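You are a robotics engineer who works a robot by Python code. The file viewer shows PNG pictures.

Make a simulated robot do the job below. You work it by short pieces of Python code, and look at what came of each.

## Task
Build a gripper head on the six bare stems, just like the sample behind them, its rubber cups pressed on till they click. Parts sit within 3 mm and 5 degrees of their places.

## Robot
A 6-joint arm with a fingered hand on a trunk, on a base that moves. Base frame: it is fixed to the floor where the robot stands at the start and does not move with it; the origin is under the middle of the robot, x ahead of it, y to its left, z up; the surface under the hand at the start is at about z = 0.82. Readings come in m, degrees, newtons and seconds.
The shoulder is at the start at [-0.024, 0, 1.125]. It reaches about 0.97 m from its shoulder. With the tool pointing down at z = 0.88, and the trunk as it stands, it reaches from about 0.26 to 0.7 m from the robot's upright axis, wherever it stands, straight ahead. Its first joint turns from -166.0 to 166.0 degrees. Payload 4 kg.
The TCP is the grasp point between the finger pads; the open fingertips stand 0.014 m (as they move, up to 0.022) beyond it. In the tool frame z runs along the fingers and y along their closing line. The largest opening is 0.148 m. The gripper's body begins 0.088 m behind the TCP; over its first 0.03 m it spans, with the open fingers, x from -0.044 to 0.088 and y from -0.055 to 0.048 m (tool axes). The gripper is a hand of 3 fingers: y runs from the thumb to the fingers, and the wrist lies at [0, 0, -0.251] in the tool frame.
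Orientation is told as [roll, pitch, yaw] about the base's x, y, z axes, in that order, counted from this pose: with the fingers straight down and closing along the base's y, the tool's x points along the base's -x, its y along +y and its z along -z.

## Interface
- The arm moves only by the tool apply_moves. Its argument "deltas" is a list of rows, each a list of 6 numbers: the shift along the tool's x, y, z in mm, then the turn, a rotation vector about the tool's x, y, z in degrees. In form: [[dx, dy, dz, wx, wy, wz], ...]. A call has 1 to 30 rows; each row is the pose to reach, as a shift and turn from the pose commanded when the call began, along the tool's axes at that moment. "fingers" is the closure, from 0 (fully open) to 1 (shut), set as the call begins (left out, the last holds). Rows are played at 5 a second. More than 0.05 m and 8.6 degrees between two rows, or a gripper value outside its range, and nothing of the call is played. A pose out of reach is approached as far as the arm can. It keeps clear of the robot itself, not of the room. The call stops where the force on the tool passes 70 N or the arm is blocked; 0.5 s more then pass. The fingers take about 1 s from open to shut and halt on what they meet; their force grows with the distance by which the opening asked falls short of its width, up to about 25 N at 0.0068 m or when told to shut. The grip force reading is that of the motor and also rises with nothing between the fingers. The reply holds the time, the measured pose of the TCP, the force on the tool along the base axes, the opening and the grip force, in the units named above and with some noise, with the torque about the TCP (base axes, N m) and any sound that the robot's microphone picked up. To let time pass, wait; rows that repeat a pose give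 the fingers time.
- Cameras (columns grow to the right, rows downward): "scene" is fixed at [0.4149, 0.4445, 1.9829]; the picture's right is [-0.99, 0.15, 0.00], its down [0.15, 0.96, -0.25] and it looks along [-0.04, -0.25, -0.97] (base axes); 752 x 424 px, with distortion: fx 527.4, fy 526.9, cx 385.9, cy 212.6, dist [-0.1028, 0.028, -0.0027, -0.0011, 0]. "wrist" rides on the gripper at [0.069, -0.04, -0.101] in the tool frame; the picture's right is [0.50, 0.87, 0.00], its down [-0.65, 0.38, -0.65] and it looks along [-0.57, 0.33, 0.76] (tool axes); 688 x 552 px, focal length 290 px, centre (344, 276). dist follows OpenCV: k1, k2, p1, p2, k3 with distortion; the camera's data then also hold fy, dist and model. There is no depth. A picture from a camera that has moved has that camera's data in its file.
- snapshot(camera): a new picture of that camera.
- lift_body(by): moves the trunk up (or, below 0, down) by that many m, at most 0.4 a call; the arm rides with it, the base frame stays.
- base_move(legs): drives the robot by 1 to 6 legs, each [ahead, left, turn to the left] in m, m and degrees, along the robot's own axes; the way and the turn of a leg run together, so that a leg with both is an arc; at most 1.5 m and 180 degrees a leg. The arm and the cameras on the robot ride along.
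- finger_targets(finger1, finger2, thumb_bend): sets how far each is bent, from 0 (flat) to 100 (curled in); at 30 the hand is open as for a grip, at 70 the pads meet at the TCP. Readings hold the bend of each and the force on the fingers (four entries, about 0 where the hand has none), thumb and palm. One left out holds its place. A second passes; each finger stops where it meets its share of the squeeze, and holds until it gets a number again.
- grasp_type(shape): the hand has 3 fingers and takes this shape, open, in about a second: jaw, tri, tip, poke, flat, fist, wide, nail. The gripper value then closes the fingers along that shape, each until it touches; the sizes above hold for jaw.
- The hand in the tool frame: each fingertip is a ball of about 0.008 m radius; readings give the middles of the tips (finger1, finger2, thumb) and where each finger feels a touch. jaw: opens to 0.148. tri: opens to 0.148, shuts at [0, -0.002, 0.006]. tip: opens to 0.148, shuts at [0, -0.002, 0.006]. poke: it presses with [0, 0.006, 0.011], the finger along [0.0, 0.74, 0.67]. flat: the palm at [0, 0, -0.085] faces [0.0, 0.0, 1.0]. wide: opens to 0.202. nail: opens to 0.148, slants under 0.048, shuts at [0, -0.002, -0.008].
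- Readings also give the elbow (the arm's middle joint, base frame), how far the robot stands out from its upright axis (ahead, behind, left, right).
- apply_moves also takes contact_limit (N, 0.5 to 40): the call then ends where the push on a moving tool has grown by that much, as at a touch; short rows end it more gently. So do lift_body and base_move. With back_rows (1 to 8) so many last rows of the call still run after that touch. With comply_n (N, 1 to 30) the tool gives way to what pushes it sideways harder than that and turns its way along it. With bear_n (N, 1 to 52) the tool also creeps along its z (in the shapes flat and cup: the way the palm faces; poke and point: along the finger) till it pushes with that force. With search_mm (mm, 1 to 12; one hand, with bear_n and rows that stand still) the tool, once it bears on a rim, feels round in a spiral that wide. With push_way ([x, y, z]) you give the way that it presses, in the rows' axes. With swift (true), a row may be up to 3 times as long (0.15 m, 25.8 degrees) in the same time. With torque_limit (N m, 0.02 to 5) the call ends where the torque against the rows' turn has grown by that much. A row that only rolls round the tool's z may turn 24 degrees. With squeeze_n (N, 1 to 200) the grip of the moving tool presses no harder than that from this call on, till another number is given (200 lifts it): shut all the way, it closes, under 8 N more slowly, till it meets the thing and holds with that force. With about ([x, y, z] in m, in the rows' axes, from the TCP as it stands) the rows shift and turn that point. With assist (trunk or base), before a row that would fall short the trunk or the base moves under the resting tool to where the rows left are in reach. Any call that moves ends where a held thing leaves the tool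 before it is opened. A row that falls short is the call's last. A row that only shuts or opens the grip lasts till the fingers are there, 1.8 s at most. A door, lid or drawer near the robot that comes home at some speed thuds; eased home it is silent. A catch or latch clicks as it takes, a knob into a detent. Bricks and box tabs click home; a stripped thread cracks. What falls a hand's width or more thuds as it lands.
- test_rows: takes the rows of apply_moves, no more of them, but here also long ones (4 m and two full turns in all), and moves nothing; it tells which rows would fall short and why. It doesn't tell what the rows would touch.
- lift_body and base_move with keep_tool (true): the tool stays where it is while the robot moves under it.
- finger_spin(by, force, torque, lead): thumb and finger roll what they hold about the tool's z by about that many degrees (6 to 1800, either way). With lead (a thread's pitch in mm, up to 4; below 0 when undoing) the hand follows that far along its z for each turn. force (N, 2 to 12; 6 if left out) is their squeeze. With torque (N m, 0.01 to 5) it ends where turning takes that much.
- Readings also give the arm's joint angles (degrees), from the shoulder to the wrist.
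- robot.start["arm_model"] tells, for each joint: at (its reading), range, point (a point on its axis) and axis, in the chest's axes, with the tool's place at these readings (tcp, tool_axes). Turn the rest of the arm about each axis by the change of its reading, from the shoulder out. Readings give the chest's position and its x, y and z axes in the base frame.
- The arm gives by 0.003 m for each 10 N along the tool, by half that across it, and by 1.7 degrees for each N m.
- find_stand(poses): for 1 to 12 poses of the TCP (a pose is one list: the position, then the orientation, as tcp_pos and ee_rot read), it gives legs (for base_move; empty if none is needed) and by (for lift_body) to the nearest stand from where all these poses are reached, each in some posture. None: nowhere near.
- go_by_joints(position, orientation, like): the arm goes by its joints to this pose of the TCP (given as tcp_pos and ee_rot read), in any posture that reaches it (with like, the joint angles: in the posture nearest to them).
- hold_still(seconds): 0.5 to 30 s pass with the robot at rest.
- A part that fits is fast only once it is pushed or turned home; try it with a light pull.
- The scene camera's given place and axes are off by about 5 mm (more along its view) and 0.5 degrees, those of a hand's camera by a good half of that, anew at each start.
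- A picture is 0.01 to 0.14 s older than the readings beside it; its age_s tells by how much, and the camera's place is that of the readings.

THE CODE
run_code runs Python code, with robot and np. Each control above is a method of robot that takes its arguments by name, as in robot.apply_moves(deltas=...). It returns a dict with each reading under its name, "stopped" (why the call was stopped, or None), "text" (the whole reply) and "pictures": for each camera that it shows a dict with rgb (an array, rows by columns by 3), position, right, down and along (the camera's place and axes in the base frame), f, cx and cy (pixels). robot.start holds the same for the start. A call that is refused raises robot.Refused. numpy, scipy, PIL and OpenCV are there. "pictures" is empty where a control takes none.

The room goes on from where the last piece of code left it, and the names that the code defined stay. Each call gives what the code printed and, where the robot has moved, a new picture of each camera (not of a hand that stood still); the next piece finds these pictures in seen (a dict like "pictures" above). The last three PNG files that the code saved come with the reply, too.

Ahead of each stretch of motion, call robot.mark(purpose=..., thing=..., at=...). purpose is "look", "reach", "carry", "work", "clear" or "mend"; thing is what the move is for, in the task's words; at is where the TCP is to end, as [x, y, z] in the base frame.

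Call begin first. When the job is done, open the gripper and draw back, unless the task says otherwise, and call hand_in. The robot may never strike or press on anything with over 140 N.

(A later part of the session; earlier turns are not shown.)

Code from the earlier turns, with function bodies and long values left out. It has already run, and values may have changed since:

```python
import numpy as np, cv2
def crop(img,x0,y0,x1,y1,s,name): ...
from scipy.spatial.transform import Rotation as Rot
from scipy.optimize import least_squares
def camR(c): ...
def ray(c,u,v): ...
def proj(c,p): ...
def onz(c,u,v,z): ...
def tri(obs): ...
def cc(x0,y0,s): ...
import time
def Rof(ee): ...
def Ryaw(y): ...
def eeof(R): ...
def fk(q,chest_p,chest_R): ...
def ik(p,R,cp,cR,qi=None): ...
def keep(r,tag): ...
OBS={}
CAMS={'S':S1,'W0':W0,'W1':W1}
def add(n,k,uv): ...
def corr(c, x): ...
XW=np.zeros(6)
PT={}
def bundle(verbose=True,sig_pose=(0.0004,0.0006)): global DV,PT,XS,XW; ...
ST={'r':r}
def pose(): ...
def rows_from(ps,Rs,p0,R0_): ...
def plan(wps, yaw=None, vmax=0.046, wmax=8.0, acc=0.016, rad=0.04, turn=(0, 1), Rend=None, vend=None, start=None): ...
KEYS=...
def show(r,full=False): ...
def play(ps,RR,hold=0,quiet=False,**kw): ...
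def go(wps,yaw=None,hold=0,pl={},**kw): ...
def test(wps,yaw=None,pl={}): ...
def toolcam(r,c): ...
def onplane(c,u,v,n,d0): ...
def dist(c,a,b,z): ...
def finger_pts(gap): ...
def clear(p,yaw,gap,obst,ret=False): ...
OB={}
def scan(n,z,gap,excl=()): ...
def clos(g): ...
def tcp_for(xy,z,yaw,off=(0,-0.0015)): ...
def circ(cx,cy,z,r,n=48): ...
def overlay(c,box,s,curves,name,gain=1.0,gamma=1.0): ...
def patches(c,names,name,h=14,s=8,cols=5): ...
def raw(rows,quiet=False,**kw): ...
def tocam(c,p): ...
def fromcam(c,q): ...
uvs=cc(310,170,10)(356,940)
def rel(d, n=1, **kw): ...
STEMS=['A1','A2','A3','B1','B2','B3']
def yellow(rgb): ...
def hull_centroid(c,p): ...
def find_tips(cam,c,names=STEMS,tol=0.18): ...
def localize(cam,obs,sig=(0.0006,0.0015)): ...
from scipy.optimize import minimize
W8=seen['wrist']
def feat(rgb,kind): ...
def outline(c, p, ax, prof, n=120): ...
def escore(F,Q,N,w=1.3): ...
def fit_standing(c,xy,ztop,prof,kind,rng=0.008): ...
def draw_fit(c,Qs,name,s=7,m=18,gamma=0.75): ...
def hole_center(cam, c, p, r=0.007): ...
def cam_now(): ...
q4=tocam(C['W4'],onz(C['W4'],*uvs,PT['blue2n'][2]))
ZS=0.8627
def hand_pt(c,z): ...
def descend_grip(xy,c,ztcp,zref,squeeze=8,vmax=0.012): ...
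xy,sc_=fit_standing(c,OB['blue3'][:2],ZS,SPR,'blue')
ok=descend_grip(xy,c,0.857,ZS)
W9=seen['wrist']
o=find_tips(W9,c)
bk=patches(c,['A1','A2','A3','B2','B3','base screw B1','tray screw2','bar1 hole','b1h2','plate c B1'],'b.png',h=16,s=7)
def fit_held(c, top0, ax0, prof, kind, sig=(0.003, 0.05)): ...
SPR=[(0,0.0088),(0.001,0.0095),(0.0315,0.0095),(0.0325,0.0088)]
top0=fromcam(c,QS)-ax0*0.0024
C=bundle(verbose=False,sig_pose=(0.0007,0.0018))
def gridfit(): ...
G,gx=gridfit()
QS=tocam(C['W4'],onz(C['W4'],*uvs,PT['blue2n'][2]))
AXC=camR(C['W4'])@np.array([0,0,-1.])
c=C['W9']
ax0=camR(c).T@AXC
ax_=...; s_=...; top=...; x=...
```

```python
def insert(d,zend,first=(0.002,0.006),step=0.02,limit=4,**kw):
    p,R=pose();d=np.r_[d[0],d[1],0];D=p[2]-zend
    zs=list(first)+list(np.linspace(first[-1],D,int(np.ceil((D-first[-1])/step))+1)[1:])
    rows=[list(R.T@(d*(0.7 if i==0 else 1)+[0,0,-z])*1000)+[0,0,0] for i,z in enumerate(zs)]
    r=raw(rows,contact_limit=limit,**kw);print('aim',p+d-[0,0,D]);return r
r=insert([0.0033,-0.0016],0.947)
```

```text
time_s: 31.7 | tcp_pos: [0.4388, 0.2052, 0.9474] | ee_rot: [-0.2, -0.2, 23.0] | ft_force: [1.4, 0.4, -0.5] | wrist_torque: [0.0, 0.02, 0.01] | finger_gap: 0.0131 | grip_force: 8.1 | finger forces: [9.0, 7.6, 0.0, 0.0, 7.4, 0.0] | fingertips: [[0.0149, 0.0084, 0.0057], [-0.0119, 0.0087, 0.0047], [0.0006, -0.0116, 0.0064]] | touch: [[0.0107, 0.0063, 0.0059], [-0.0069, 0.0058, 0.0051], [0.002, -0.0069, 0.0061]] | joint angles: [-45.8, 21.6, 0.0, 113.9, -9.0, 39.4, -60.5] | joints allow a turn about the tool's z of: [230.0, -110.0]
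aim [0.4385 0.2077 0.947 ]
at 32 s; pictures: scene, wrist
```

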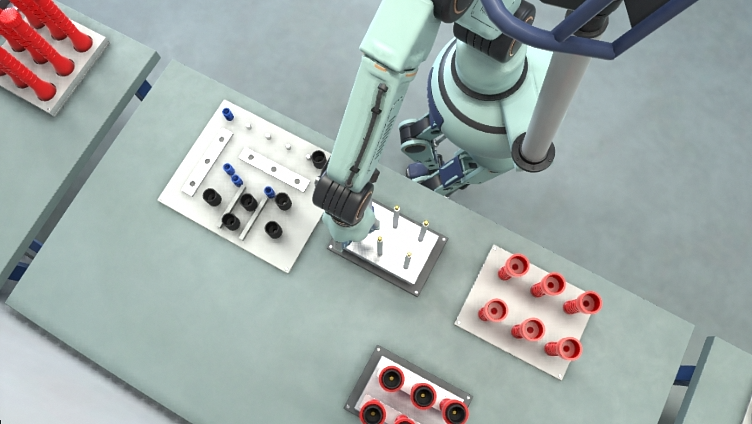

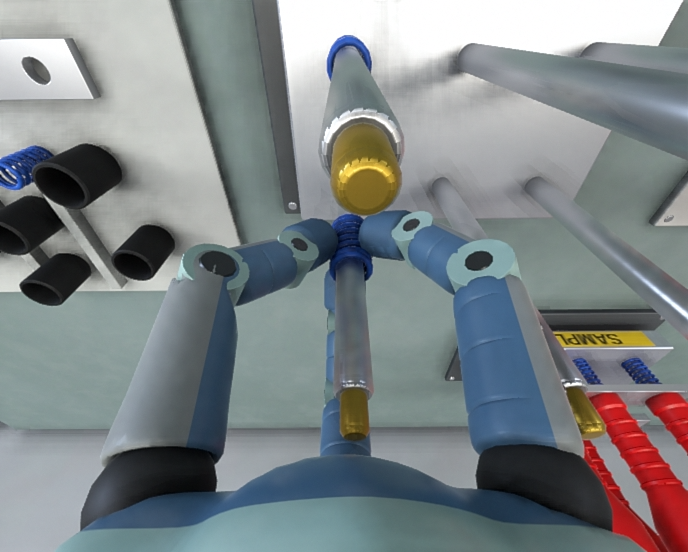

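```python
for n in ['blue1','blue4','blue5','blue6']: OB[n][:2]=PT[n+' top'][:2]
for n,k in {'cupA':'cup1 top','cupB':'cupB','cupC':'cupC','cupD':'cupD','cupE':'cupE','cupF':'cup top'}.items(): OB[n][:2]=PT[k][:2]
def scan(n,z,gap,excl=(),ys=range(-60,61,8)):
    ob={k:v for k,v in OB.items() if k!=n and k not in excl}
    print(n,[(y,round(1000*clear(np.r_[OB[n][:2],z],y,gap,ob))) for y in ys])
scan('blue6',0.857,0.033);scan('blue4',0.857,0.033);scan('blue5',0.857,0.033,['blue6'])
def release_and_reach(prev,name,thing,yaw,gap=0.033,zh=0.889,zup=1.075,gap_rel=None):
    p,R=pose()
    robot.mark(purpose='clear',thing=prev,at=[p[0],p[1],1.05])
    raw([[0]*6],fingers=clos(gap_rel or gap),quiet=True)
    t=tcp_for(OB[name],zh,yaw,off=(0,0))
    robot.mark(purpose='reach',thing=thing,at=list(t))
    return go([[p[0],p[1],zup],[t[0],t[1],zup-0.02],t],yaw,pl=dict(rad=[0.035,0.08],turn=(0.2,0.85)),fingers=clos(gap))
r=release_and_reach('second blue spring','blue6','third blue spring',23)
```

```text
blue6 [(-60, -4), (-52, -8), (-44, -10), (-36, -10), (-28, -10), (-20, -10), (-12, -8), (-4, -4), (4, 0), (12, 4), (20, 8), (28, 8), (36, 8), (44, 4), (52, 0), (60, -4)]
blue4 [(-60, 3), (-52, -1), (-44, -6), (-36, -10), (-28, -10), (-20, -10), (-12, -10), (-4, -10), (4, -10), (12, -9), (20, -4), (28, 0), (36, 4), (44, 8), (52, 7), (60, 3)]
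blue5 [(-60, 4), (-52, 0), (-44, -3), (-36, -3), (-28, -2), (-20, 0), (-12, 2), (-4, 1), (4, 1), (12, 2), (20, 5), (28, 10), (36, 15), (44, 14), (52, 8), (60, 4)]
rows 15 err mm [-1.1  1.5 -0.3]
time_s: 36.2 | tcp_pos: [0.698, 0.003, 0.8887] | ee_rot: [0.1, 0.2, 22.9] | ft_force: [-0.4, 0.0, -0.2] | wrist_torque: [0.0, 0.0, 0.0] | finger_gap: 0.0348 | grip_force: 0.0 | finger forces: [0.1, 0.0, 0.0, 0.0, 0.0, 0.1] | fingertips: [[0.0223, 0.0134, 0.0068], [-0.0213, 0.0129, 0.0062], [0.0001, -0.0249, 0.0061]] | joint angles: [-11.0, 42.2, 0.0, 81.8, -1.9, 48.9, -100.8] | joints allow a turn about the tool's z of: [270.0, -70.0]
at 36 s; pictures: scene, wrist
```

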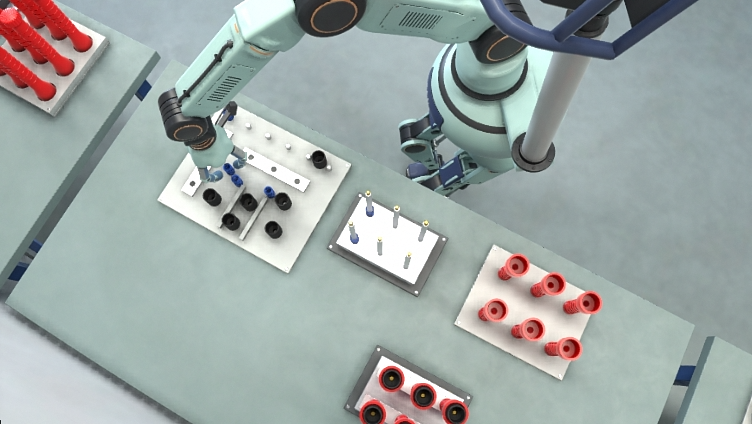

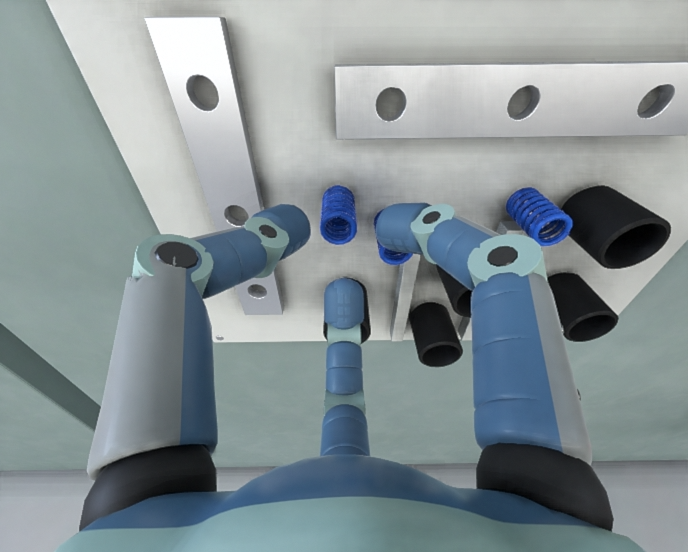

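```python
W10=seen['wrist'];CAMS['W10']=W10
HELD={}
def pick_spring(name,thing,stem,yaw,ztcp=0.857):
    c=cam_now();xy,s_=fit_standing(c,OB[name][:2],ZS,SPR,'blue');print('found',xy,'moved mm',np.round((xy-OB[name][:2])*1000,1),'score',round(s_,2))
    if s_<0.5: print('poor fit');return False
    if not descend_grip(xy,c,ztcp,ZS): return False
    cg=cam_now();HELD['dh']=ZS-fromcam(cg,QS)[2];HELD['cg']=cg;print('dh',HELD['dh'])
    del OB[name];p,R=pose();t=np.r_[PT[stem][:2],1.058]
    robot.mark(purpose='carry',thing=thing,at=list(t))
    go([[p[0],p[1],1.085],[t[0],t[1],1.085],t],yaw,pl=dict(rad=[0.09,0.025],turn=(0.15,0.8)));return True
def look_stems(tol=0.2):
    cam=robot.snapshot(camera='wrist')['pictures']['wrist'];c=corr(cam,XW);o=find_tips(cam,c,tol=tol)
    obs={n:v[0] for n,v in o.items() if n!='_bad'}
    c2,x=localize(cam,obs);print('tips',{n:np.round(uv-proj(c2,PT[n]),1) for n,uv in obs.items()},'cam corr',np.round(camR(c).T@x[3:]*1000,1))
    return c2
def spring_offset(stem):
    c=look_stems();ax0=camR(c).T@AXC
    top,ax_,x,s_=fit_held(c,fromcam(c,QS)-ax0*HELD['dh'],ax0,SPR,'blue')
    eb=(top+ax_*0.0325-PT[stem]);et=top-PT[stem]
    print('in hand',np.round(x,1),round(s_,2),'bottom-stem',np.round(eb*1000,1),'top-stem',np.round(et*1000,1))
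    draw_fit(c,[outline(c,top,ax_,SPR)[0],proj(c,circ(*PT[stem],0.0036,20))],'a.png',s=5);return eb,et,s_
pick_spring('blue6','third blue spring','B2',23)
eb,et,s_=spring_offset('B2')
```

```text
found [0.6996 0.0011] moved mm [ 0.4 -0.4] score 0.87
shift mm [ 2.9 -1.7  0. ] dz 31.7
at [0.7016, -0.0008, 0.8552] [0.3, 1.1, 0.2] None
grip 0.0157 [6.9, 6.8, 0.0, 0.0, 7.2, 0.0] [[0.0121, 0.0074, 0.0054], [-0.0136, 0.007, 0.0049], [0.0003, -0.0149, 0.0062]] [0.14, 0.1, 0.24]
dh 0.004222733252924105
rows 16 err mm [ 46.1 -37.2  28.1]
time_s: 42.5 | tcp_pos: [0.4324, 0.2088, 1.0861] | ee_rot: [-0.2, -0.2, 23.0] | ft_force: [-0.5, -0.3, -0.3] | wrist_torque: [0.0, -0.02, 0.01] | finger_gap: 0.0156 | grip_force: 7.9 | finger forces: [6.5, 6.3, 0.1, 0.1, 7.6, 0.0] | fingertips: [[0.0123, 0.0073, 0.0064], [-0.0136, 0.007, 0.0049], [0.0003, -0.0149, 0.0062]] | touch: [[0.0088, 0.0032, 0.0064], [-0.0103, 0.0042, 0.0048], [-0.0002, -0.01, 0.0058]] | joint angles: [-48.4, 9.5, 0.0, 105.7, -6.8, 59.9, -61.4] | out of reach, approached as far as the arm can: row 13 (row 13: the arm would meet the robot's body; short by 0.01 m and 0.0 degrees) | joints allow a turn about the tool's z of: [230.0, -110.0]
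tips {'A1': array([-0.1,  0.9]), 'A2': array([0. , 0.1]), 'A3': array([ 0.3, -0.1]), 'B1': array([ 0. , -0.2]), 'B2': array([-0.2, -0.2]), 'B3': array([-0.2, -0.3])} cam corr [-0.6  0.   0.7]
in hand [-2.1  3.2 -2.   1.9] 0.57 bottom-stem [ 46.6 -35.7  39.9] top-stem [ 47.3 -34.7  72.4]
at 42 s; pictures: scene, wrist, a.png
```

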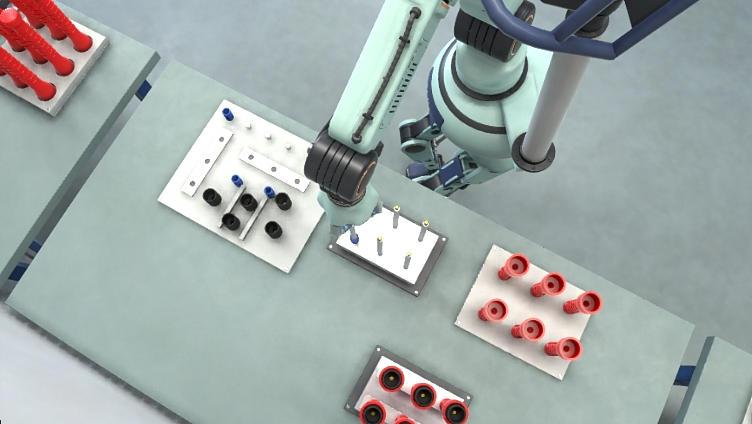

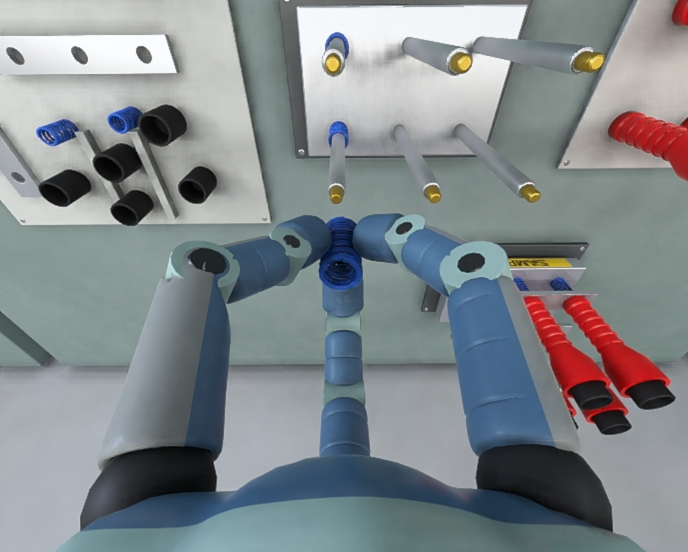

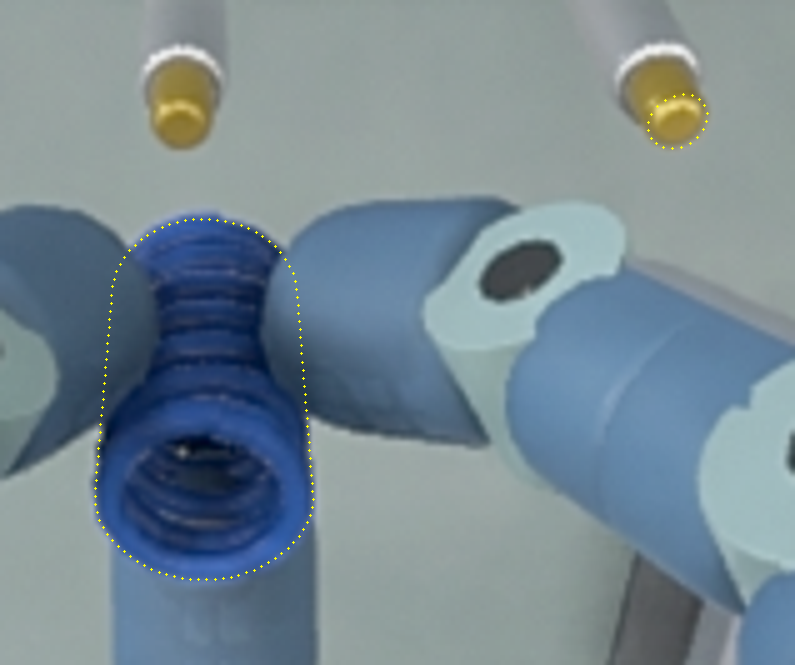

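```python
print(ST['r']['text'])
BX=np.array(ST['r']['robot x, y, heading'][:2])
def rotpose(p,yaw,h,sh=(0,0)):
    # a world pose as it would lie relative to the robot after a turn by h and a shift
    d=np.array(p[:2])-BX-sh;a=np.radians(-h);q=BX+np.array([np.cos(a)*d[0]-np.sin(a)*d[1],np.sin(a)*d[0]+np.cos(a)*d[1]]);return np.r_[q,p[2]],yaw-h
def test_pose(p,yaw):
    p0,Rs=pose();y0=eeof(Rs)[2];d0=p0[:2]-BX;d1=p[:2]-BX;a0=np.arctan2(d0[1],d0[0]);a1=np.arctan2(d1[1],d1[0]);ps=[];RR=[]
    for f in np.linspace(0,1,9)[1:]:
        a=a0+(a1-a0)*f;rr=np.linalg.norm(d0)*(1-f)+np.linalg.norm(d1)*f;ps.append(np.r_[BX+rr*np.array([np.cos(a),np.sin(a)]),p0[2]*(1-f)+p[2]*f]);RR.append(Ryaw(y0+(yaw-y0)*f))
    t=robot.test_rows(deltas=[[float(x) for x in w] for w in rows_from(ps,RR,p0,Rs)])['text'].split('\n')[0];return t[:130]
need={'bar2':([0.753,-0.032,0.83],53),'blue1':([0.694,-0.138,0.85],-37),'cupB':([0.742,0.063,0.86],0),'cupA':([0.492,0.011,0.86],0),'A3':([0.296,0.229,0.945],-37),'A3up':([0.296,0.229,1.18],-37),'A2':([0.346,0.192,0.945],-37),'A1':([0.395,0.155,0.945],-37),'B3up':([0.337,0.283,1.18],23),'red3':([-0.003,0.42,0.94],83),'red3up':([-0.003,0.42,1.18],83),'red6':([0.056,0.5,0.94],23),'red6up':([0.056,0.5,1.15],23)}
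for h in(53,62,70):
    print('heading',h)
    for k,(p,y) in need.items(): print('  ',k,test_pose(*rotpose(p,y,h)))
print(robot.find_stand(poses=[list(p)+[0,0,y] for k,(p,y) in need.items() if k!='A1'])['text'])
```

```text
time_s: 42.5
tcp_pos: [0.4324, 0.2088, 1.0861]
ee_rot: [-0.2, -0.2, 23.0]
ft_force: [-0.5, -0.3, -0.3]
wrist_torque: [0.0, -0.02, 0.01]
finger_gap: 0.0156
grip_force: 7.9
shape: jaw
bend: [67.0, 66.0, 66.0]
finger forces: [6.5, 6.3, 0.1, 0.1, 7.6, 0.0]
fingertips: [[0.0123, 0.0073, 0.0064], [-0.0136, 0.007, 0.0049], [0.0003, -0.0149, 0.0062]]
touch: [[0.0088, 0.0032, 0.0064], [-0.0103, 0.0042, 0.0048], [-0.0002, -0.01, 0.0058]]
joint angles: [-48.4, 9.5, 0.0, 105.7, -6.8, 59.9, -61.4]
elbow: [0.2299, -0.0379, 1.4777]
out of reach, approached as far as the arm can: row 13 (row 13: the arm would meet the robot's body; short by 0.01 m and 0.0 degrees)
joints allow a turn about the tool's z of: [230.0, -110.0]
trunk travel left (down, up): [-0.275, 0.042]
robot x, y, heading: [0.1425, -0.1102, -0.0]
stands out: [0.347, 0.278, 0.378, 0.26]
chest position: [0.0867, -0.1098, 1.1293]
chest axes: [[0.9912, 0.0, -0.1324], [0.0, 1.0, 0.0001], [0.1324, -0.0001, 0.9912]]
heading 53
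   bar2 every row is in reach
   blue1 every row is in reach
   cupB every row is in reach
   cupA every row is in reach
   A3 every row is in reach
   A3up every row is in reach
   A2 every row is in reach
   A1 every row is in reach
   B3up every row is in reach
   red3 every row is in reach
   red3up every row is in reach
   red6 every row is in reach
   red6up every row is in reach
heading 62
   bar2 every row is in reach
   blue1 every row is in reach
   cupB every row is in reach
   cupA every row is in reach
   A3 every row is in reach
   A3up every row is in reach
   A2 every row is in reach
   A1 every row is in reach
   B3up every row is in reach
   red3 every row is in reach
   red3up every row is in reach
   red6 every row is in reach
   red6up every row is in reach
heading 70
   bar2 every row is in reach
   blue1 every row is in reach
   cupB every row is in reach
   cupA every row is in reach
   A3 every row is in reach
   A3up every row is in reach
   A2 every row is in reach
   A1 every row is in reach
   B3up every row is in reach
   red3 every row is in reach
   red3up every row is in reach
   red6 every row is in reach
   red6up every row is in reach
legs: [[0.075, 0.075, 0.0], [0.0, 0.0, 60.0]]
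by: 0.0
at 42 s; pictures: scene, wrist
```

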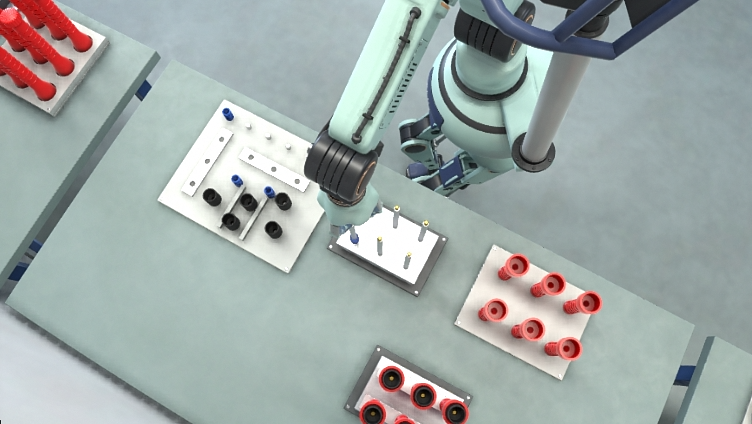

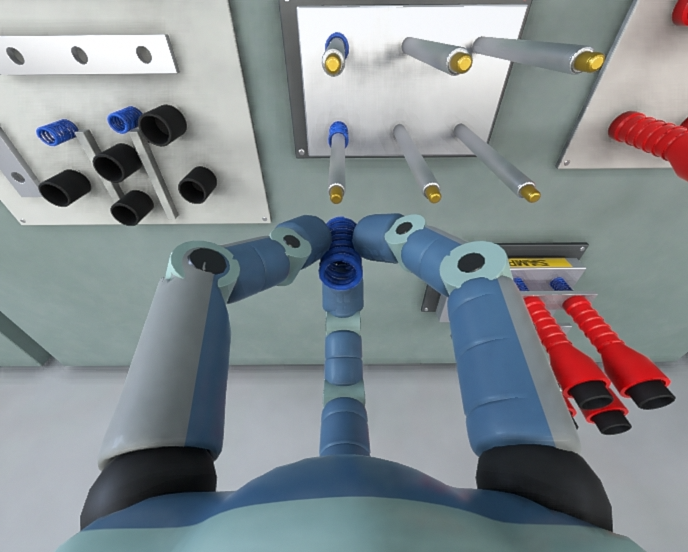

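```python
for k in ['red3','red3up','A3','A3up','B3up']:
    print(k,[(h,test_pose(*rotpose(*need[k],h))[:5]) for h in(15,25,35,42,48,53)])
for k in ['blue1','bar2','cupA']:
    print(k,[(h,test_pose(*rotpose(*need[k],h))[:5]) for h in(70,80,90,110)])
crop(seen['scene']['rgb'],380,0,752,230,3,'a.png')
```

```text
red3 [(15, 'would'), (25, 'every'), (35, 'every'), (42, 'every'), (48, 'every'), (53, 'every')]
red3up [(15, 'would'), (25, 'would'), (35, 'would'), (42, 'would'), (48, 'every'), (53, 'every')]
A3 [(15, 'every'), (25, 'every'), (35, 'every'), (42, 'every'), (48, 'every'), (53, 'every')]
A3up [(15, 'would'), (25, 'every'), (35, 'every'), (42, 'every'), (48, 'every'), (53, 'every')]
B3up [(15, 'would'), (25, 'every'), (35, 'every'), (42, 'every'), (48, 'every'), (53, 'every')]
blue1 [(70, 'every'), (80, 'every'), (90, 'every'), (110, 'every')]
bar2 [(70, 'every'), (80, 'every'), (90, 'every'), (110, 'every')]
cupA [(70, 'every'), (80, 'every'), (90, 'every'), (110, 'every')]
at 42 s; pictures: scene, wrist, a.png
```

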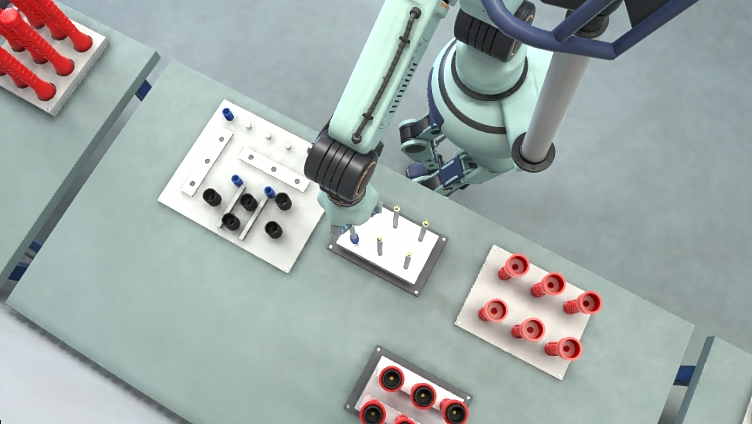

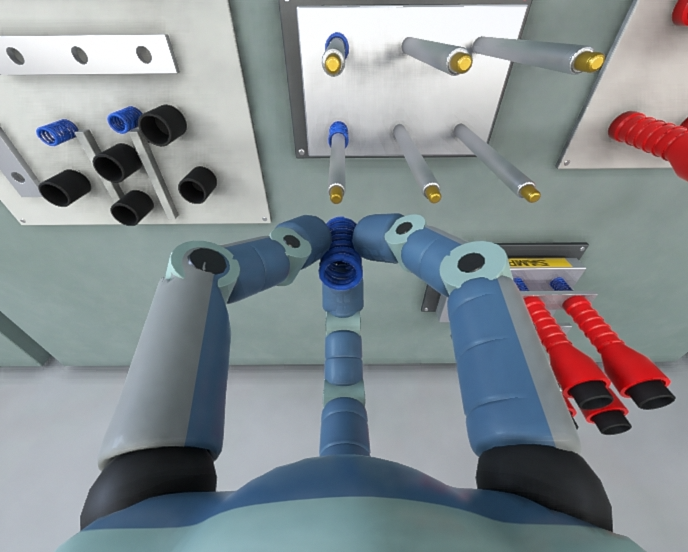

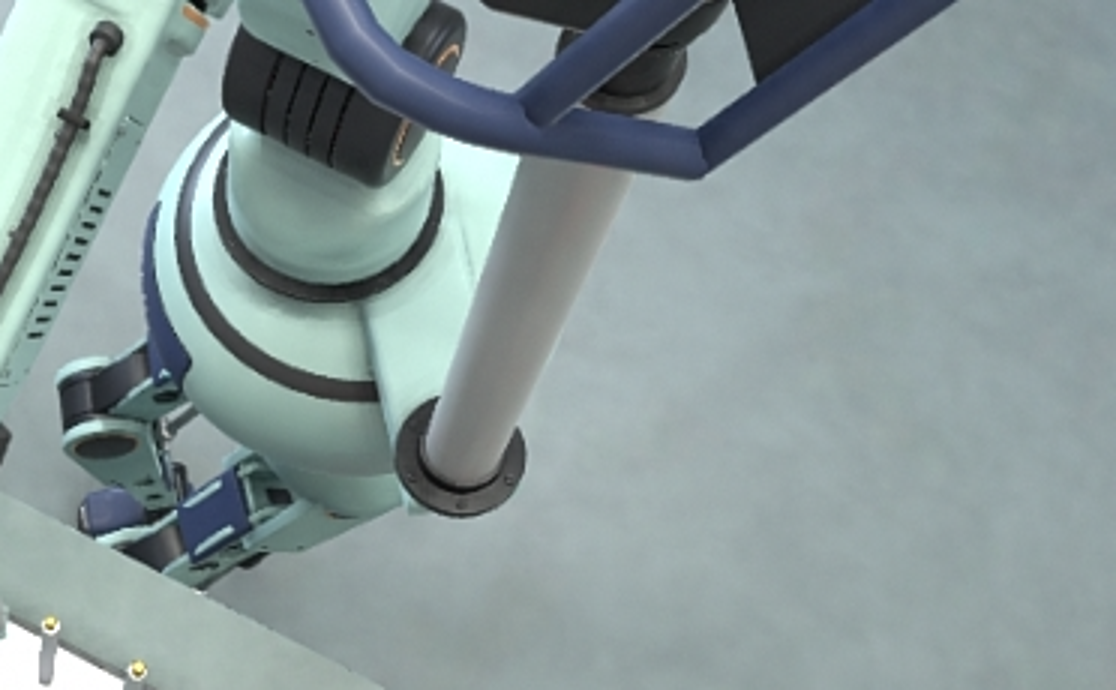

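```python
p,R=pose()
robot.mark(purpose='mend',thing='third blue spring',at=list(p))
r=robot.base_move(legs=[[0,0,58]],keep_tool=True);ST['r']=r;print(r['text'])
```

```text
time_s: 51.1
tcp_pos: [0.429, 0.2135, 1.0849]
ee_rot: [-0.1, 0.0, 24.1]
ft_force: [-0.4, -0.6, 0.2]
wrist_torque: [-0.02, 0.02, 0.0]
finger_gap: 0.016
grip_force: 7.9
shape: jaw
bend: [67.0, 66.0, 65.0]
finger forces: [6.0, 6.9, 0.1, 0.1, 8.7, 0.0]
fingertips: [[0.0133, 0.0066, 0.0053], [-0.0136, 0.007, 0.0049], [0.0003, -0.0149, 0.0062]]
touch: [[0.0081, 0.0036, 0.0053], [-0.0101, 0.0032, 0.0051], [0.0001, -0.01, 0.005]]
joint angles: [10.5, 8.4, 0.0, 104.1, 1.4, 60.1, -66.4]
elbow: [0.2088, -0.0209, 1.4766]
trunk travel left (down, up): [-0.275, 0.042]
robot x, y, heading: [0.1382, -0.1102, 58.8]
stands out: [0.486, 0.278, 0.337, 0.26]
chest position: [0.1137, -0.1564, 1.1282]
chest axes: [[0.5156, 0.8466, -0.1322], [-0.8541, 0.5202, 0.0], [0.0687, 0.1129, 0.9912]]
at 51 s; pictures: scene, wrist
```

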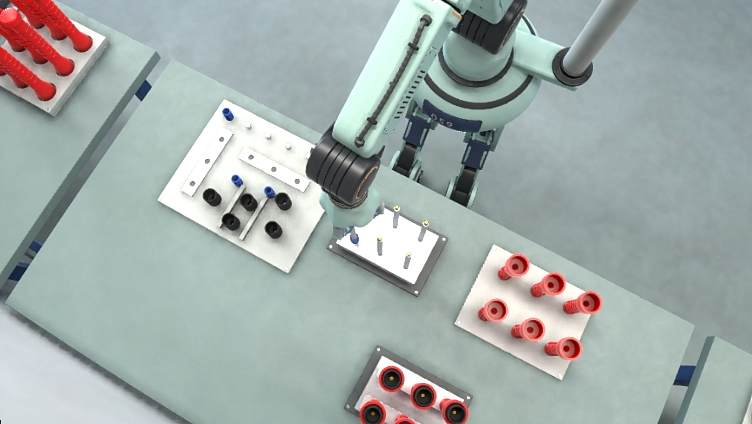

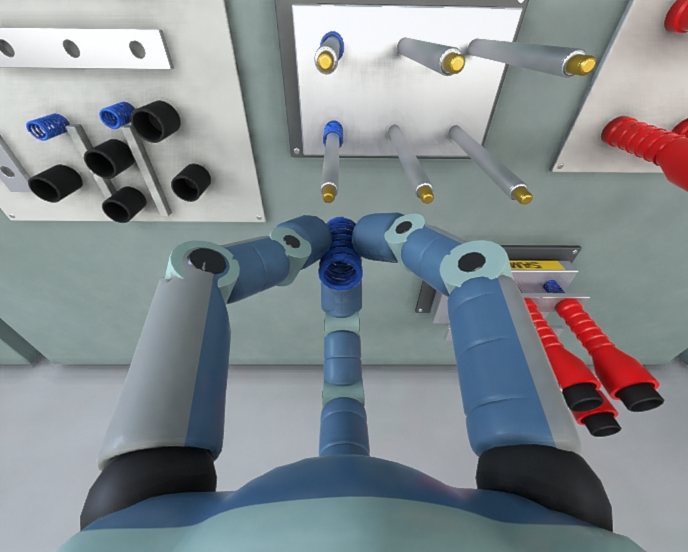

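```python
BX=np.array(r['robot x, y, heading'][:2])
eb,et,s_=spring_offset('B2')
p,R=pose();t=np.r_[p[:2]-eb[:2],1.056]
test([[t[0],t[1],1.078],t],23,dict(rad=0.02))
robot.mark(purpose='carry',thing='third blue spring',at=list(t))
r=go([[t[0],t[1],1.078],t],23,pl=dict(rad=0.02))
eb,et,s_=spring_offset('B2')
```

```text
tips {'A1': array([-0.3,  0.9]), 'A2': array([0.1, 0.1]), 'A3': array([ 0.3, -0.1]), 'B1': array([ 0. , -0.1]), 'B2': array([-0.2, -0.1]), 'B3': array([-0.1, -0.2])} cam corr [-1.2  0.1 -0.4]
in hand [-2.2  3.4 -2.1  1.9] 0.55 bottom-stem [ 43.6 -32.3  39.4] top-stem [ 44.4 -31.1  71.8]
4 every row is in reach
fingertips at the last pose, as now bent (base frame): [[0.371, 0.246, 1.051], [0.396, 0.257, 1.051], [0.391, 0.232, 1.05]]
rows 4 err mm [ 0.7 -0.1 -0.9]
time_s: 52.2 | tcp_pos: [0.3861, 0.2457, 1.0551] | ee_rot: [-0.2, -0.1, 23.1] | ft_force: [0.4, 0.0, -0.2] | wrist_torque: [0.01, 0.01, 0.01] | finger_gap: 0.016 | grip_force: 8.4 | finger forces: [6.0, 6.9, 0.1, 0.0, 8.6, 0.0] | fingertips: [[0.0133, 0.0066, 0.0053], [-0.0136, 0.007, 0.0049], [0.0009, -0.0151, 0.005]] | touch: [[0.0078, 0.0046, 0.0046], [-0.0101, 0.0028, 0.0041], [0.0006, -0.0097, 0.0045]] | joint angles: [3.1, 10.0, 0.0, 106.9, 0.2, 55.5, -57.6] | joints allow a turn about the tool's z of: [230.0, -110.0]
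tips {'A1': array([-0.1,  0.2]), 'A2': array([-0. ,  0.5]), 'A3': array([ 0.2, -0.3]), 'B1': array([-0.1, -0.1]), 'B3': array([-0. , -0.3])} cam corr [ 0.2  0.1 -0.2]
in hand [-2.1  3.5 -2.3  1.9] 0.54 bottom-stem [ 0.1 -0.9 10.8] top-stem [ 0.7  0.6 43.2]
at 52 s; pictures: scene, wrist, a.png
```

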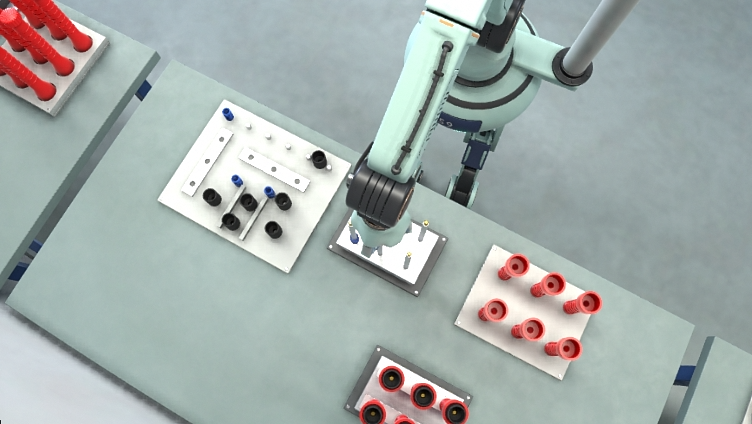

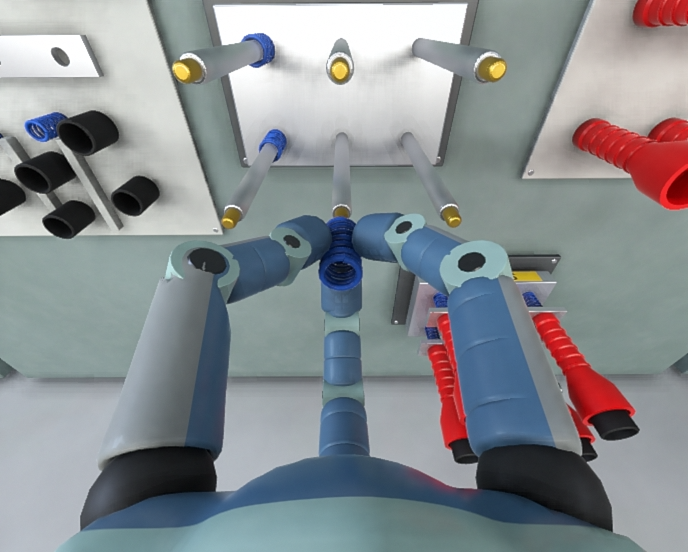

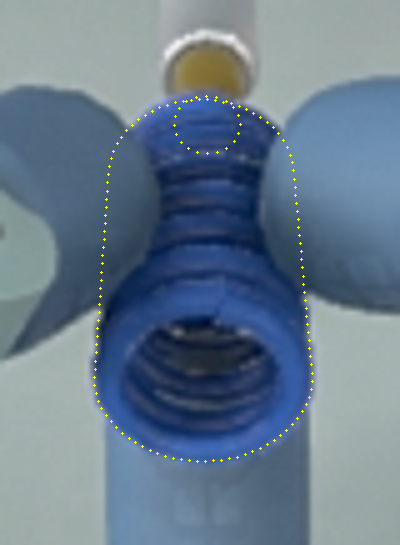

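```python
def circ3(Pts):
    Pts=np.array(Pts)[:,:2];A=2*(Pts[1:]-Pts[0]);b=(Pts[1:]**2).sum(1)-(Pts[0]**2).sum();c_=np.linalg.solve(A,b);return c_,np.linalg.norm(Pts[0]-c_)
FC0=np.array([0.0003,0.0007])   # fingertip circle centre when QS was taken
def fit_held2(c,dh0,prof,kind,sig_dh=2.0,sig_tilt=0.025,sig_lat=0.8,hgrip=0.010,wgt=0.004):
    F=feat(c['rgb'],kind);ax0=camR(c).T@AXC;e1=np.array(c['right'])-ax0*(ax0@c['right']);e1/=np.linalg.norm(e1);e2=np.cross(ax0,e1)
    fc=(circ3(ST['r']['fingertips'])[0]-FC0)*1000;lat=np.array([0.5*fc[0]+0.866*fc[1],-0.866*fc[0]+0.5*fc[1]])
    o=fromcam(c,QS)
    def geo(x):
        a=ax0+(e1*x[3]+e2*x[4])/32;a/=np.linalg.norm(a);g=o+ax0*0.008+(e1*x[0]+e2*x[1])/1000   # x[0:2]: at fingertip level
        return g-a*(0.008+dh0+x[2]/1000),a
    def sc(x,w): return -escore(F,*outline(c,*geo(x),prof),w)+wgt*(((x[0]-lat[0])/2)**2+((x[1]-lat[1])/sig_lat)**2+(x[2]/sig_dh)**2+((x[3]**2+x[4]**2)/(32*sig_tilt)**2))
    g=np.arange(-4,4.1,1);b=min((sc([a,lat[1],d,0,0],2.5),a,d) for a in g for d in g);x0=np.array([b[1],lat[1],b[2],0,0])
    for w in(2,1.2,1.2):
        s=minimize(lambda x:sc(x,w),x0,method='Nelder-Mead',options=dict(initial_simplex=x0+np.vstack([np.zeros(5),np.eye(5)*0.6]),xatol=.02,fatol=1e-4));x0=s.x
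    print('fingers say',np.round(lat,1),'fit lat',np.round(x0[:2],1),'dh',round(dh0*1000+x0[2],1),'tilt deg',np.round(np.degrees(x0[3:]/32),1),'score',round(-s.fun,2))
    return (*geo(x0),-s.fun)
def spring_offset(stem):
    c=look_stems();top,ax_,s_=fit_held2(c,HELD['dh']+0.001,SPR,'blue')
    eb=(top+ax_*0.0325-PT[stem]);et=top-PT[stem]
    print('bottom-stem',np.round(eb*1000,1),'top-stem',np.round(et*1000,1))
    draw_fit(c,[outline(c,top,ax_,SPR)[0],proj(c,circ(*PT[stem],0.0036,20))],'a.png',s=4);return eb,et,s_
eb,et,s_=spring_offset('B2')
if s_>0.4 and np.hypot(*eb[:2])<0.005: r=insert(-(eb*0.7+et*0.3),0.947)
```

```text
tips {'A1': array([-0.1,  0.2]), 'A2': array([-0. ,  0.5]), 'A3': array([ 0.2, -0.3]), 'B1': array([-0.1, -0.1]), 'B3': array([-0. , -0.4])} cam corr [ 0.2  0.1 -0.2]
fingers say [-0.9  0.1] fit lat [-2.2  2.2] dh 4.9 tilt deg [-0.3 -1.7] score 0.49
bottom-stem [-0.  -1.  11.4] top-stem [ 0.2 -0.1 43.9]
time_s: 57.1 | tcp_pos: [0.3841, 0.2468, 0.9473] | ee_rot: [-0.2, 0.0, 23.1] | ft_force: [-0.1, -0.1, -1.4] | wrist_torque: [0.0, 0.03, -0.01] | finger_gap: 0.0155 | grip_force: 8.1 | finger forces: [6.0, 6.3, 0.1, 0.0, 7.9, 0.1] | fingertips: [[0.0119, 0.0067, 0.0052], [-0.0143, 0.0073, 0.0052], [0.0009, -0.0151, 0.005]] | touch: [[0.0066, 0.0035, 0.0059], [-0.0101, 0.0036, 0.0067], [0.0003, -0.0091, 0.0062]] | joint angles: [2.9, 19.9, 0.0, 112.8, 0.2, 39.7, -57.5] | joints allow a turn about the tool's z of: [230.0, -110.0]
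aim [0.3861 0.2465 0.947 ]
at 57 s; pictures: scene, wrist, a.png
```

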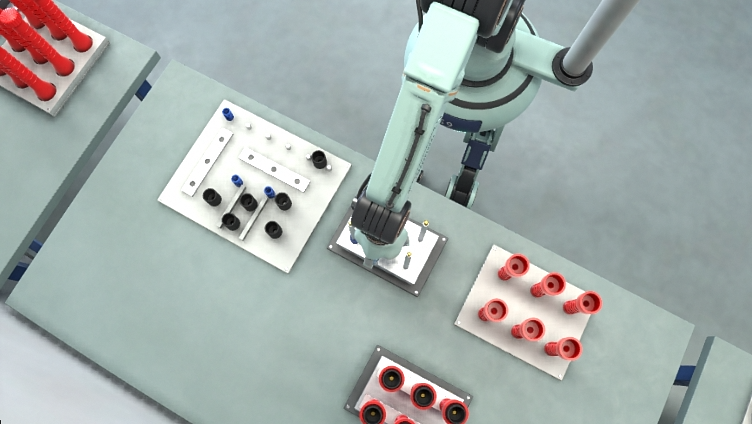

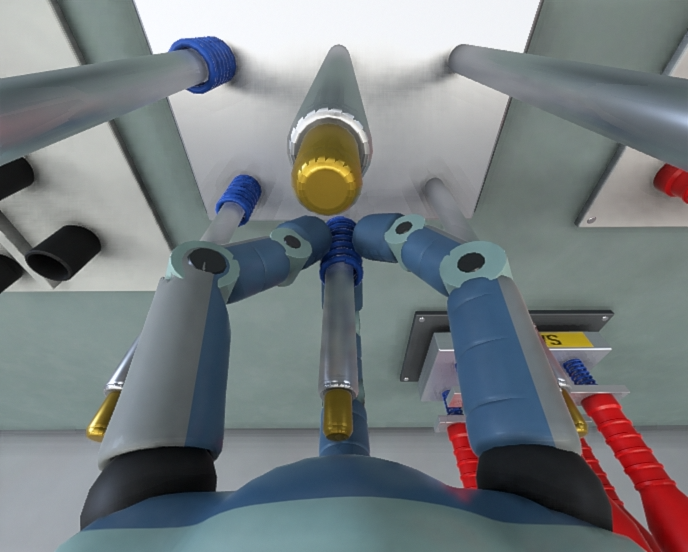

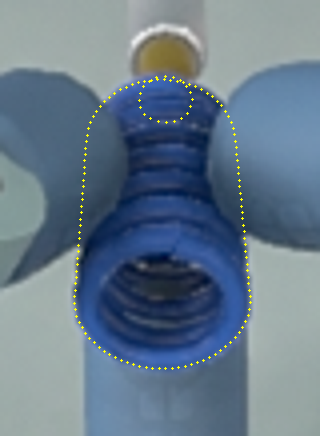

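```python
r=release_and_reach('third blue spring','blue5','fourth blue spring',32)
W11=robot.snapshot(camera='wrist')['pictures']['wrist'];CAMS['W11']=W11
if pick_spring('blue5','fourth blue spring','B3',23): eb,et,s_=spring_offset('B3')
```

```text
rows 16 err mm [ 0.5 -0.6  0.9]
time_s: 61.6 | tcp_pos: [0.6839, 0.0307, 0.8899] | ee_rot: [0.2, -0.4, 31.5] | ft_force: [0.8, -0.3, -0.4] | wrist_torque: [-0.03, -0.01, 0.0] | finger_gap: 0.0351 | grip_force: 0.2 | finger forces: [0.1, 0.0, 0.1, 0.0, 0.0, 0.0] | fingertips: [[0.0221, 0.0114, 0.0063], [-0.0226, 0.0127, 0.0063], [-0.0002, -0.0247, 0.0069]] | joint angles: [42.9, 41.9, 0.0, 85.9, 7.5, 46.6, -110.7] | joints allow a turn about the tool's z of: [280.0, -60.0]
found [0.6849 0.0318] moved mm [1.6 0.5] score 0.91
shift mm [0.2 0.4 0. ] dz 32.9
at [0.6843, 0.0303, 0.8569] [0.4, 0.0, 0.8] None
grip 0.0152 [6.9, 6.7, 0.1, 0.1, 6.9, 0.1] [[0.0142, 0.0085, 0.0064], [-0.0117, 0.0079, 0.006], [0.0004, -0.015, 0.0067]] [0.19, 0.02, 0.14]
dh 0.004674004047431124
rows 17 err mm [-2.5 -1.1 -1.8]
time_s: 68.6 | tcp_pos: [0.3343, 0.2819, 1.0562] | ee_rot: [-0.1, 0.5, 23.4] | ft_force: [-0.5, -0.2, 0.6] | wrist_torque: [0.01, 0.01, -0.04] | finger_gap: 0.0147 | grip_force: 7.7 | finger forces: [6.8, 6.7, 0.1, 0.1, 7.3, 0.1] | fingertips: [[0.0142, 0.0085, 0.0064], [-0.0121, 0.0065, 0.0061], [0.0004, -0.015, 0.0067]] | touch: [[0.009, 0.005, 0.0064], [-0.0072, 0.0039, 0.0066], [0.0011, -0.0106, 0.0068]] | joint angles: [-4.9, 11.0, 0.0, 105.3, -0.5, 56.6, -49.6] | joints allow a turn about the tool's z of: [220.0, -120.0]
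tips {'A1': array([-0.1,  0.1]), 'A2': array([-0.2, -0.2]), 'A3': array([0.1, 0.1]), 'B1': array([0.2, 0. ]), 'B2': array([ 0. , -0.1])} cam corr [-0.3  0.3 -0.3]
fingers say [ 0.1 -1.4] fit lat [-0.8 -0.2] dh 4.3 tilt deg [-0.1 -2.2] score 0.55
bottom-stem [-3.9 -3.5 11.9] top-stem [-3.  -2.3 44.3]
at 69 s; pictures: scene, wrist, a.png
```

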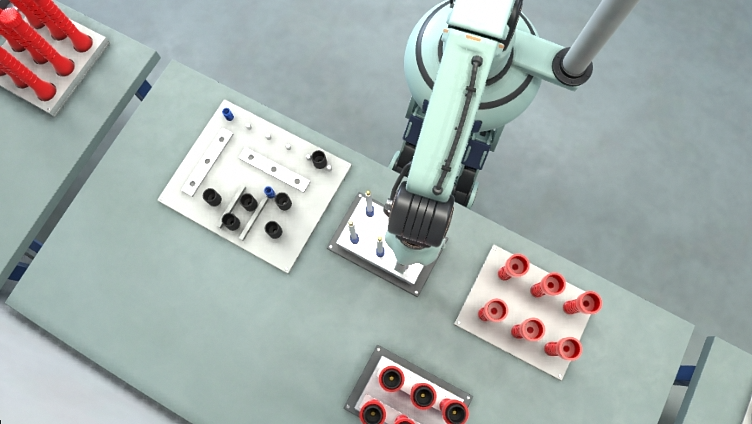

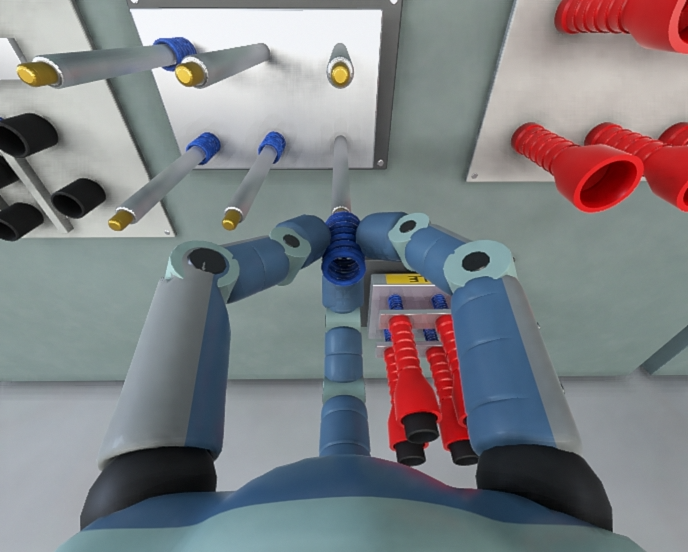

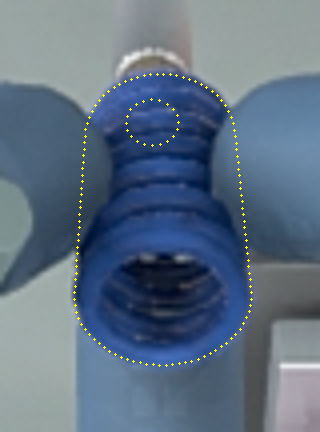

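```python
import re,ast
rng=np.random.default_rng(0)
def cmd_pose(n=10):
    p0,R0_=pose();tips=np.array(ST['r']['fingertips']);D=[];M=[]
    for i in range(n):
        d=rng.uniform(-3,3,3)+np.array([[0,0,0],[0,0,-150],[120,0,-100],[-120,0,-100],[0,120,-100],[0,-120,-100]][i%6 if i<6 else 0])
        t=robot.test_rows(deltas=[[float(d[0]),float(d[1]),float(d[2]),0,0,0]])['text']
        m=re.search(r'base frame\): (\[\[.*?\]\])',t)
        if m: D.append(d/1000);M.append(np.array(ast.literal_eval(m.group(1))))
    def f(x):
        R=Rot.from_rotvec(x[3:]).as_matrix()@R0_;return np.concatenate([(p0+x[:3]+(d+tips)@R.T-m).ravel() for d,m in zip(D,M)])*1000
    s=least_squares(f,np.zeros(6),x_scale=1e-3)
    return p0+s.x[:3],Rot.from_rotvec(s.x[3:]).as_matrix()@R0_,s.fun.std(),len(D)
t0=time.time();pc,Rc,sd,n=cmd_pose(12);print(time.time()-t0,pc,eeof(Rc),sd,n,'meas-cmd mm',(pose()[0]-pc)*1000,ST['r']['ee_rot'])
pc,Rc,sd,n=cmd_pose(12);print(pc,eeof(Rc),sd,n)
```

```text
2.0553805828094482 [0.3364 0.2818 1.0572] [-0.206   0.2549 23.3295] 0.32891999324150767 12 meas-cmd mm [-2.0589  0.139  -1.0498] [-0.1, 0.5, 23.4]
[0.3363 0.2819 1.0573] [-0.16    0.2558 23.3202] 0.357118164917332 12
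at 69 s; pictures: scene, wrist
```

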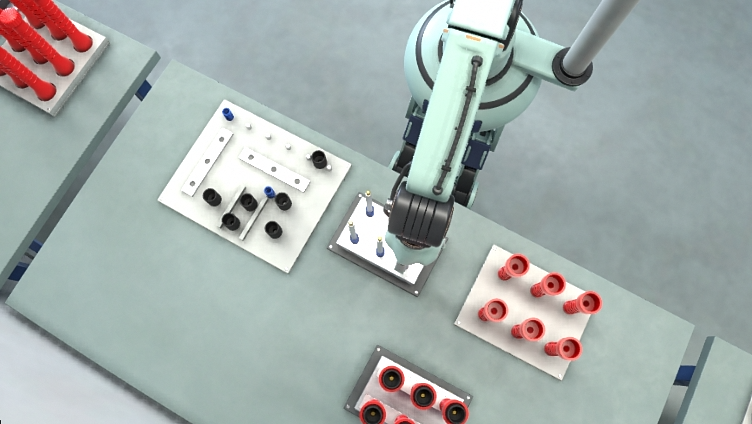

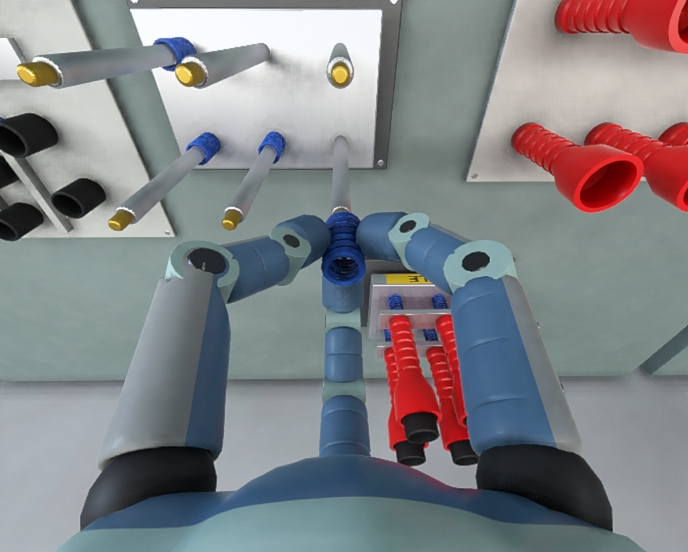

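```python
ST['cmd']=(pc,Rc);ELOG=[]
def cmd():
    if ST.get('cmd') is None: ST['cmd']=cmd_pose(12)[:2]
    return ST['cmd']
def play(ps,RR,hold=0,quiet=False,**kw):
    p0,Rs=cmd();rows=rows_from(ps,RR,p0,Rs);rows+=[rows[-1]]*hold
    r=robot.apply_moves(deltas=[[float(x) for x in w] for w in rows],**kw);ST['r']=r
    odd=r['stopped'] or 'out of reach' in r['text'] or any(k in kw for k in('bear_n','comply_n'))
    ST['cmd']=None if odd else (np.array(ps[-1]),RR[-1])
    e=(np.array(r['tcp_pos'])-ps[-1])*1000;ELOG.append((len(rows),e))
    extra=[l for l in r['text'].split('\n') if not l.startswith(tuple(KEYS)+('shape','elbow','trunk travel','robot x','stands out','chest','bend','touch','joints allow'))]
    if not quiet or odd: print('t',r['time_s'],'rows',len(rows),'tcp',r['tcp_pos'],'err',np.round(e,1),'rot',r['ee_rot'],'F',r['ft_force'],'gap',r['finger_gap'],'ff',r['finger forces'][:5],extra)
    return r
def go(wps,yaw=None,hold=0,pl={},**kw):
    ps,RR,y=plan(wps,yaw,start=cmd(),**pl);r=play(ps,RR,hold,**kw);ST['yaw']=y;return r
def test(wps,yaw=None,pl={}):
    ps,RR,y=plan(wps,yaw,start=cmd(),**pl);rows=rows_from(ps,RR,*cmd())
    t=robot.test_rows(deltas=[[float(x) for x in w] for w in rows])['text'].split('\n')[0];print(len(rows),t);return t.startswith('every')
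def stay(n=1,**kw):
    p,R=cmd();return play([p]*n,[R]*n,**kw)
def insert(d,zend,first=(0.002,0.006),step=0.02,limit=4,keep=0.0,Rend=None,**kw):
    # d: wanted side shift of the real hand
    pm,Rm=pose();pc,Rc=cmd();xy=pm[:2]+np.array(d[:2])-keep*(pm-pc)[:2];D=pc[2]-zend;Rt=Ryaw(ST['yaw']) if Rend is None else Rend
    zs=list(first)+list(np.linspace(first[-1],D,int(np.ceil((D-first[-1])/step))+1)[1:])
    ps=[np.r_[pc[:2]+(xy-pc[:2])*(0.7 if i==0 else 1),pc[2]-z] for i,z in enumerate(zs)]
    return play(ps,[Rt]*len(ps),contact_limit=limit,**kw)
def descend_grip(xy,c,ztcp,zref,squeeze=8,vmax=0.012,limit=4):
    d=xy-hand_pt(c,zref)[:2];pm,Rm=pose();pc,Rc=cmd();t=np.r_[pm[:2]+d,ztcp];dz=pc[2]-ztcp
    n=int(np.ceil(dz/vmax))+1;fr=np.linspace(0,1,n+1)[1:];fz=0.5-0.5*np.cos(np.pi*(0.15+0.85*fr));fz=(fz-fz[0]*0.5)/(1-fz[0]*0.5)
    ps=[np.r_[pc[:2]+(t-pc)[:2]*min(1,2.2*f),pc[2]-dz*g] for f,g in zip(fr,fz)]
    r=play(ps,[Ryaw(ST['yaw'])]*n,contact_limit=limit)
    if r['stopped']: return False
    r=stay(fingers=1.0,squeeze_n=squeeze);return True
def release_and_reach(prev,name,thing,yaw,gap=0.033,zh=0.889,zup=1.075,gap_rel=None):
    p,R=cmd()
    robot.mark(purpose='clear',thing=prev,at=[p[0],p[1],1.05])
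    stay(fingers=clos(gap_rel or gap),quiet=True)
    t=tcp_for(OB[name],zh,yaw,off=(0,0))
    robot.mark(purpose='reach',thing=thing,at=list(t))
    return go([[p[0],p[1],zup],[t[0],t[1],zup-0.02],t],yaw,pl=dict(rad=[0.035,0.08],turn=(0.2,0.85)),fingers=clos(gap))
CAMS['W12']=seen['wrist']
r=insert(-(eb+et)/2,0.947)
```

```text
t 70.5 rows 8 tcp [0.336, 0.286, 1.0346] err [-1.8  1.2 87.6] rot [0.3, 0.2, 22.9] F [-0.2, 0.4, 0.7] gap 0.0147 ff [7.5, 7.0, 0.0, 0.0, 7.7] ["stopped in row 4: the force on the tool changed by as much as was asked; the commanded pose now lies on the row's line, as far along as the tool got"]
at 71 s; pictures: scene, wrist
```

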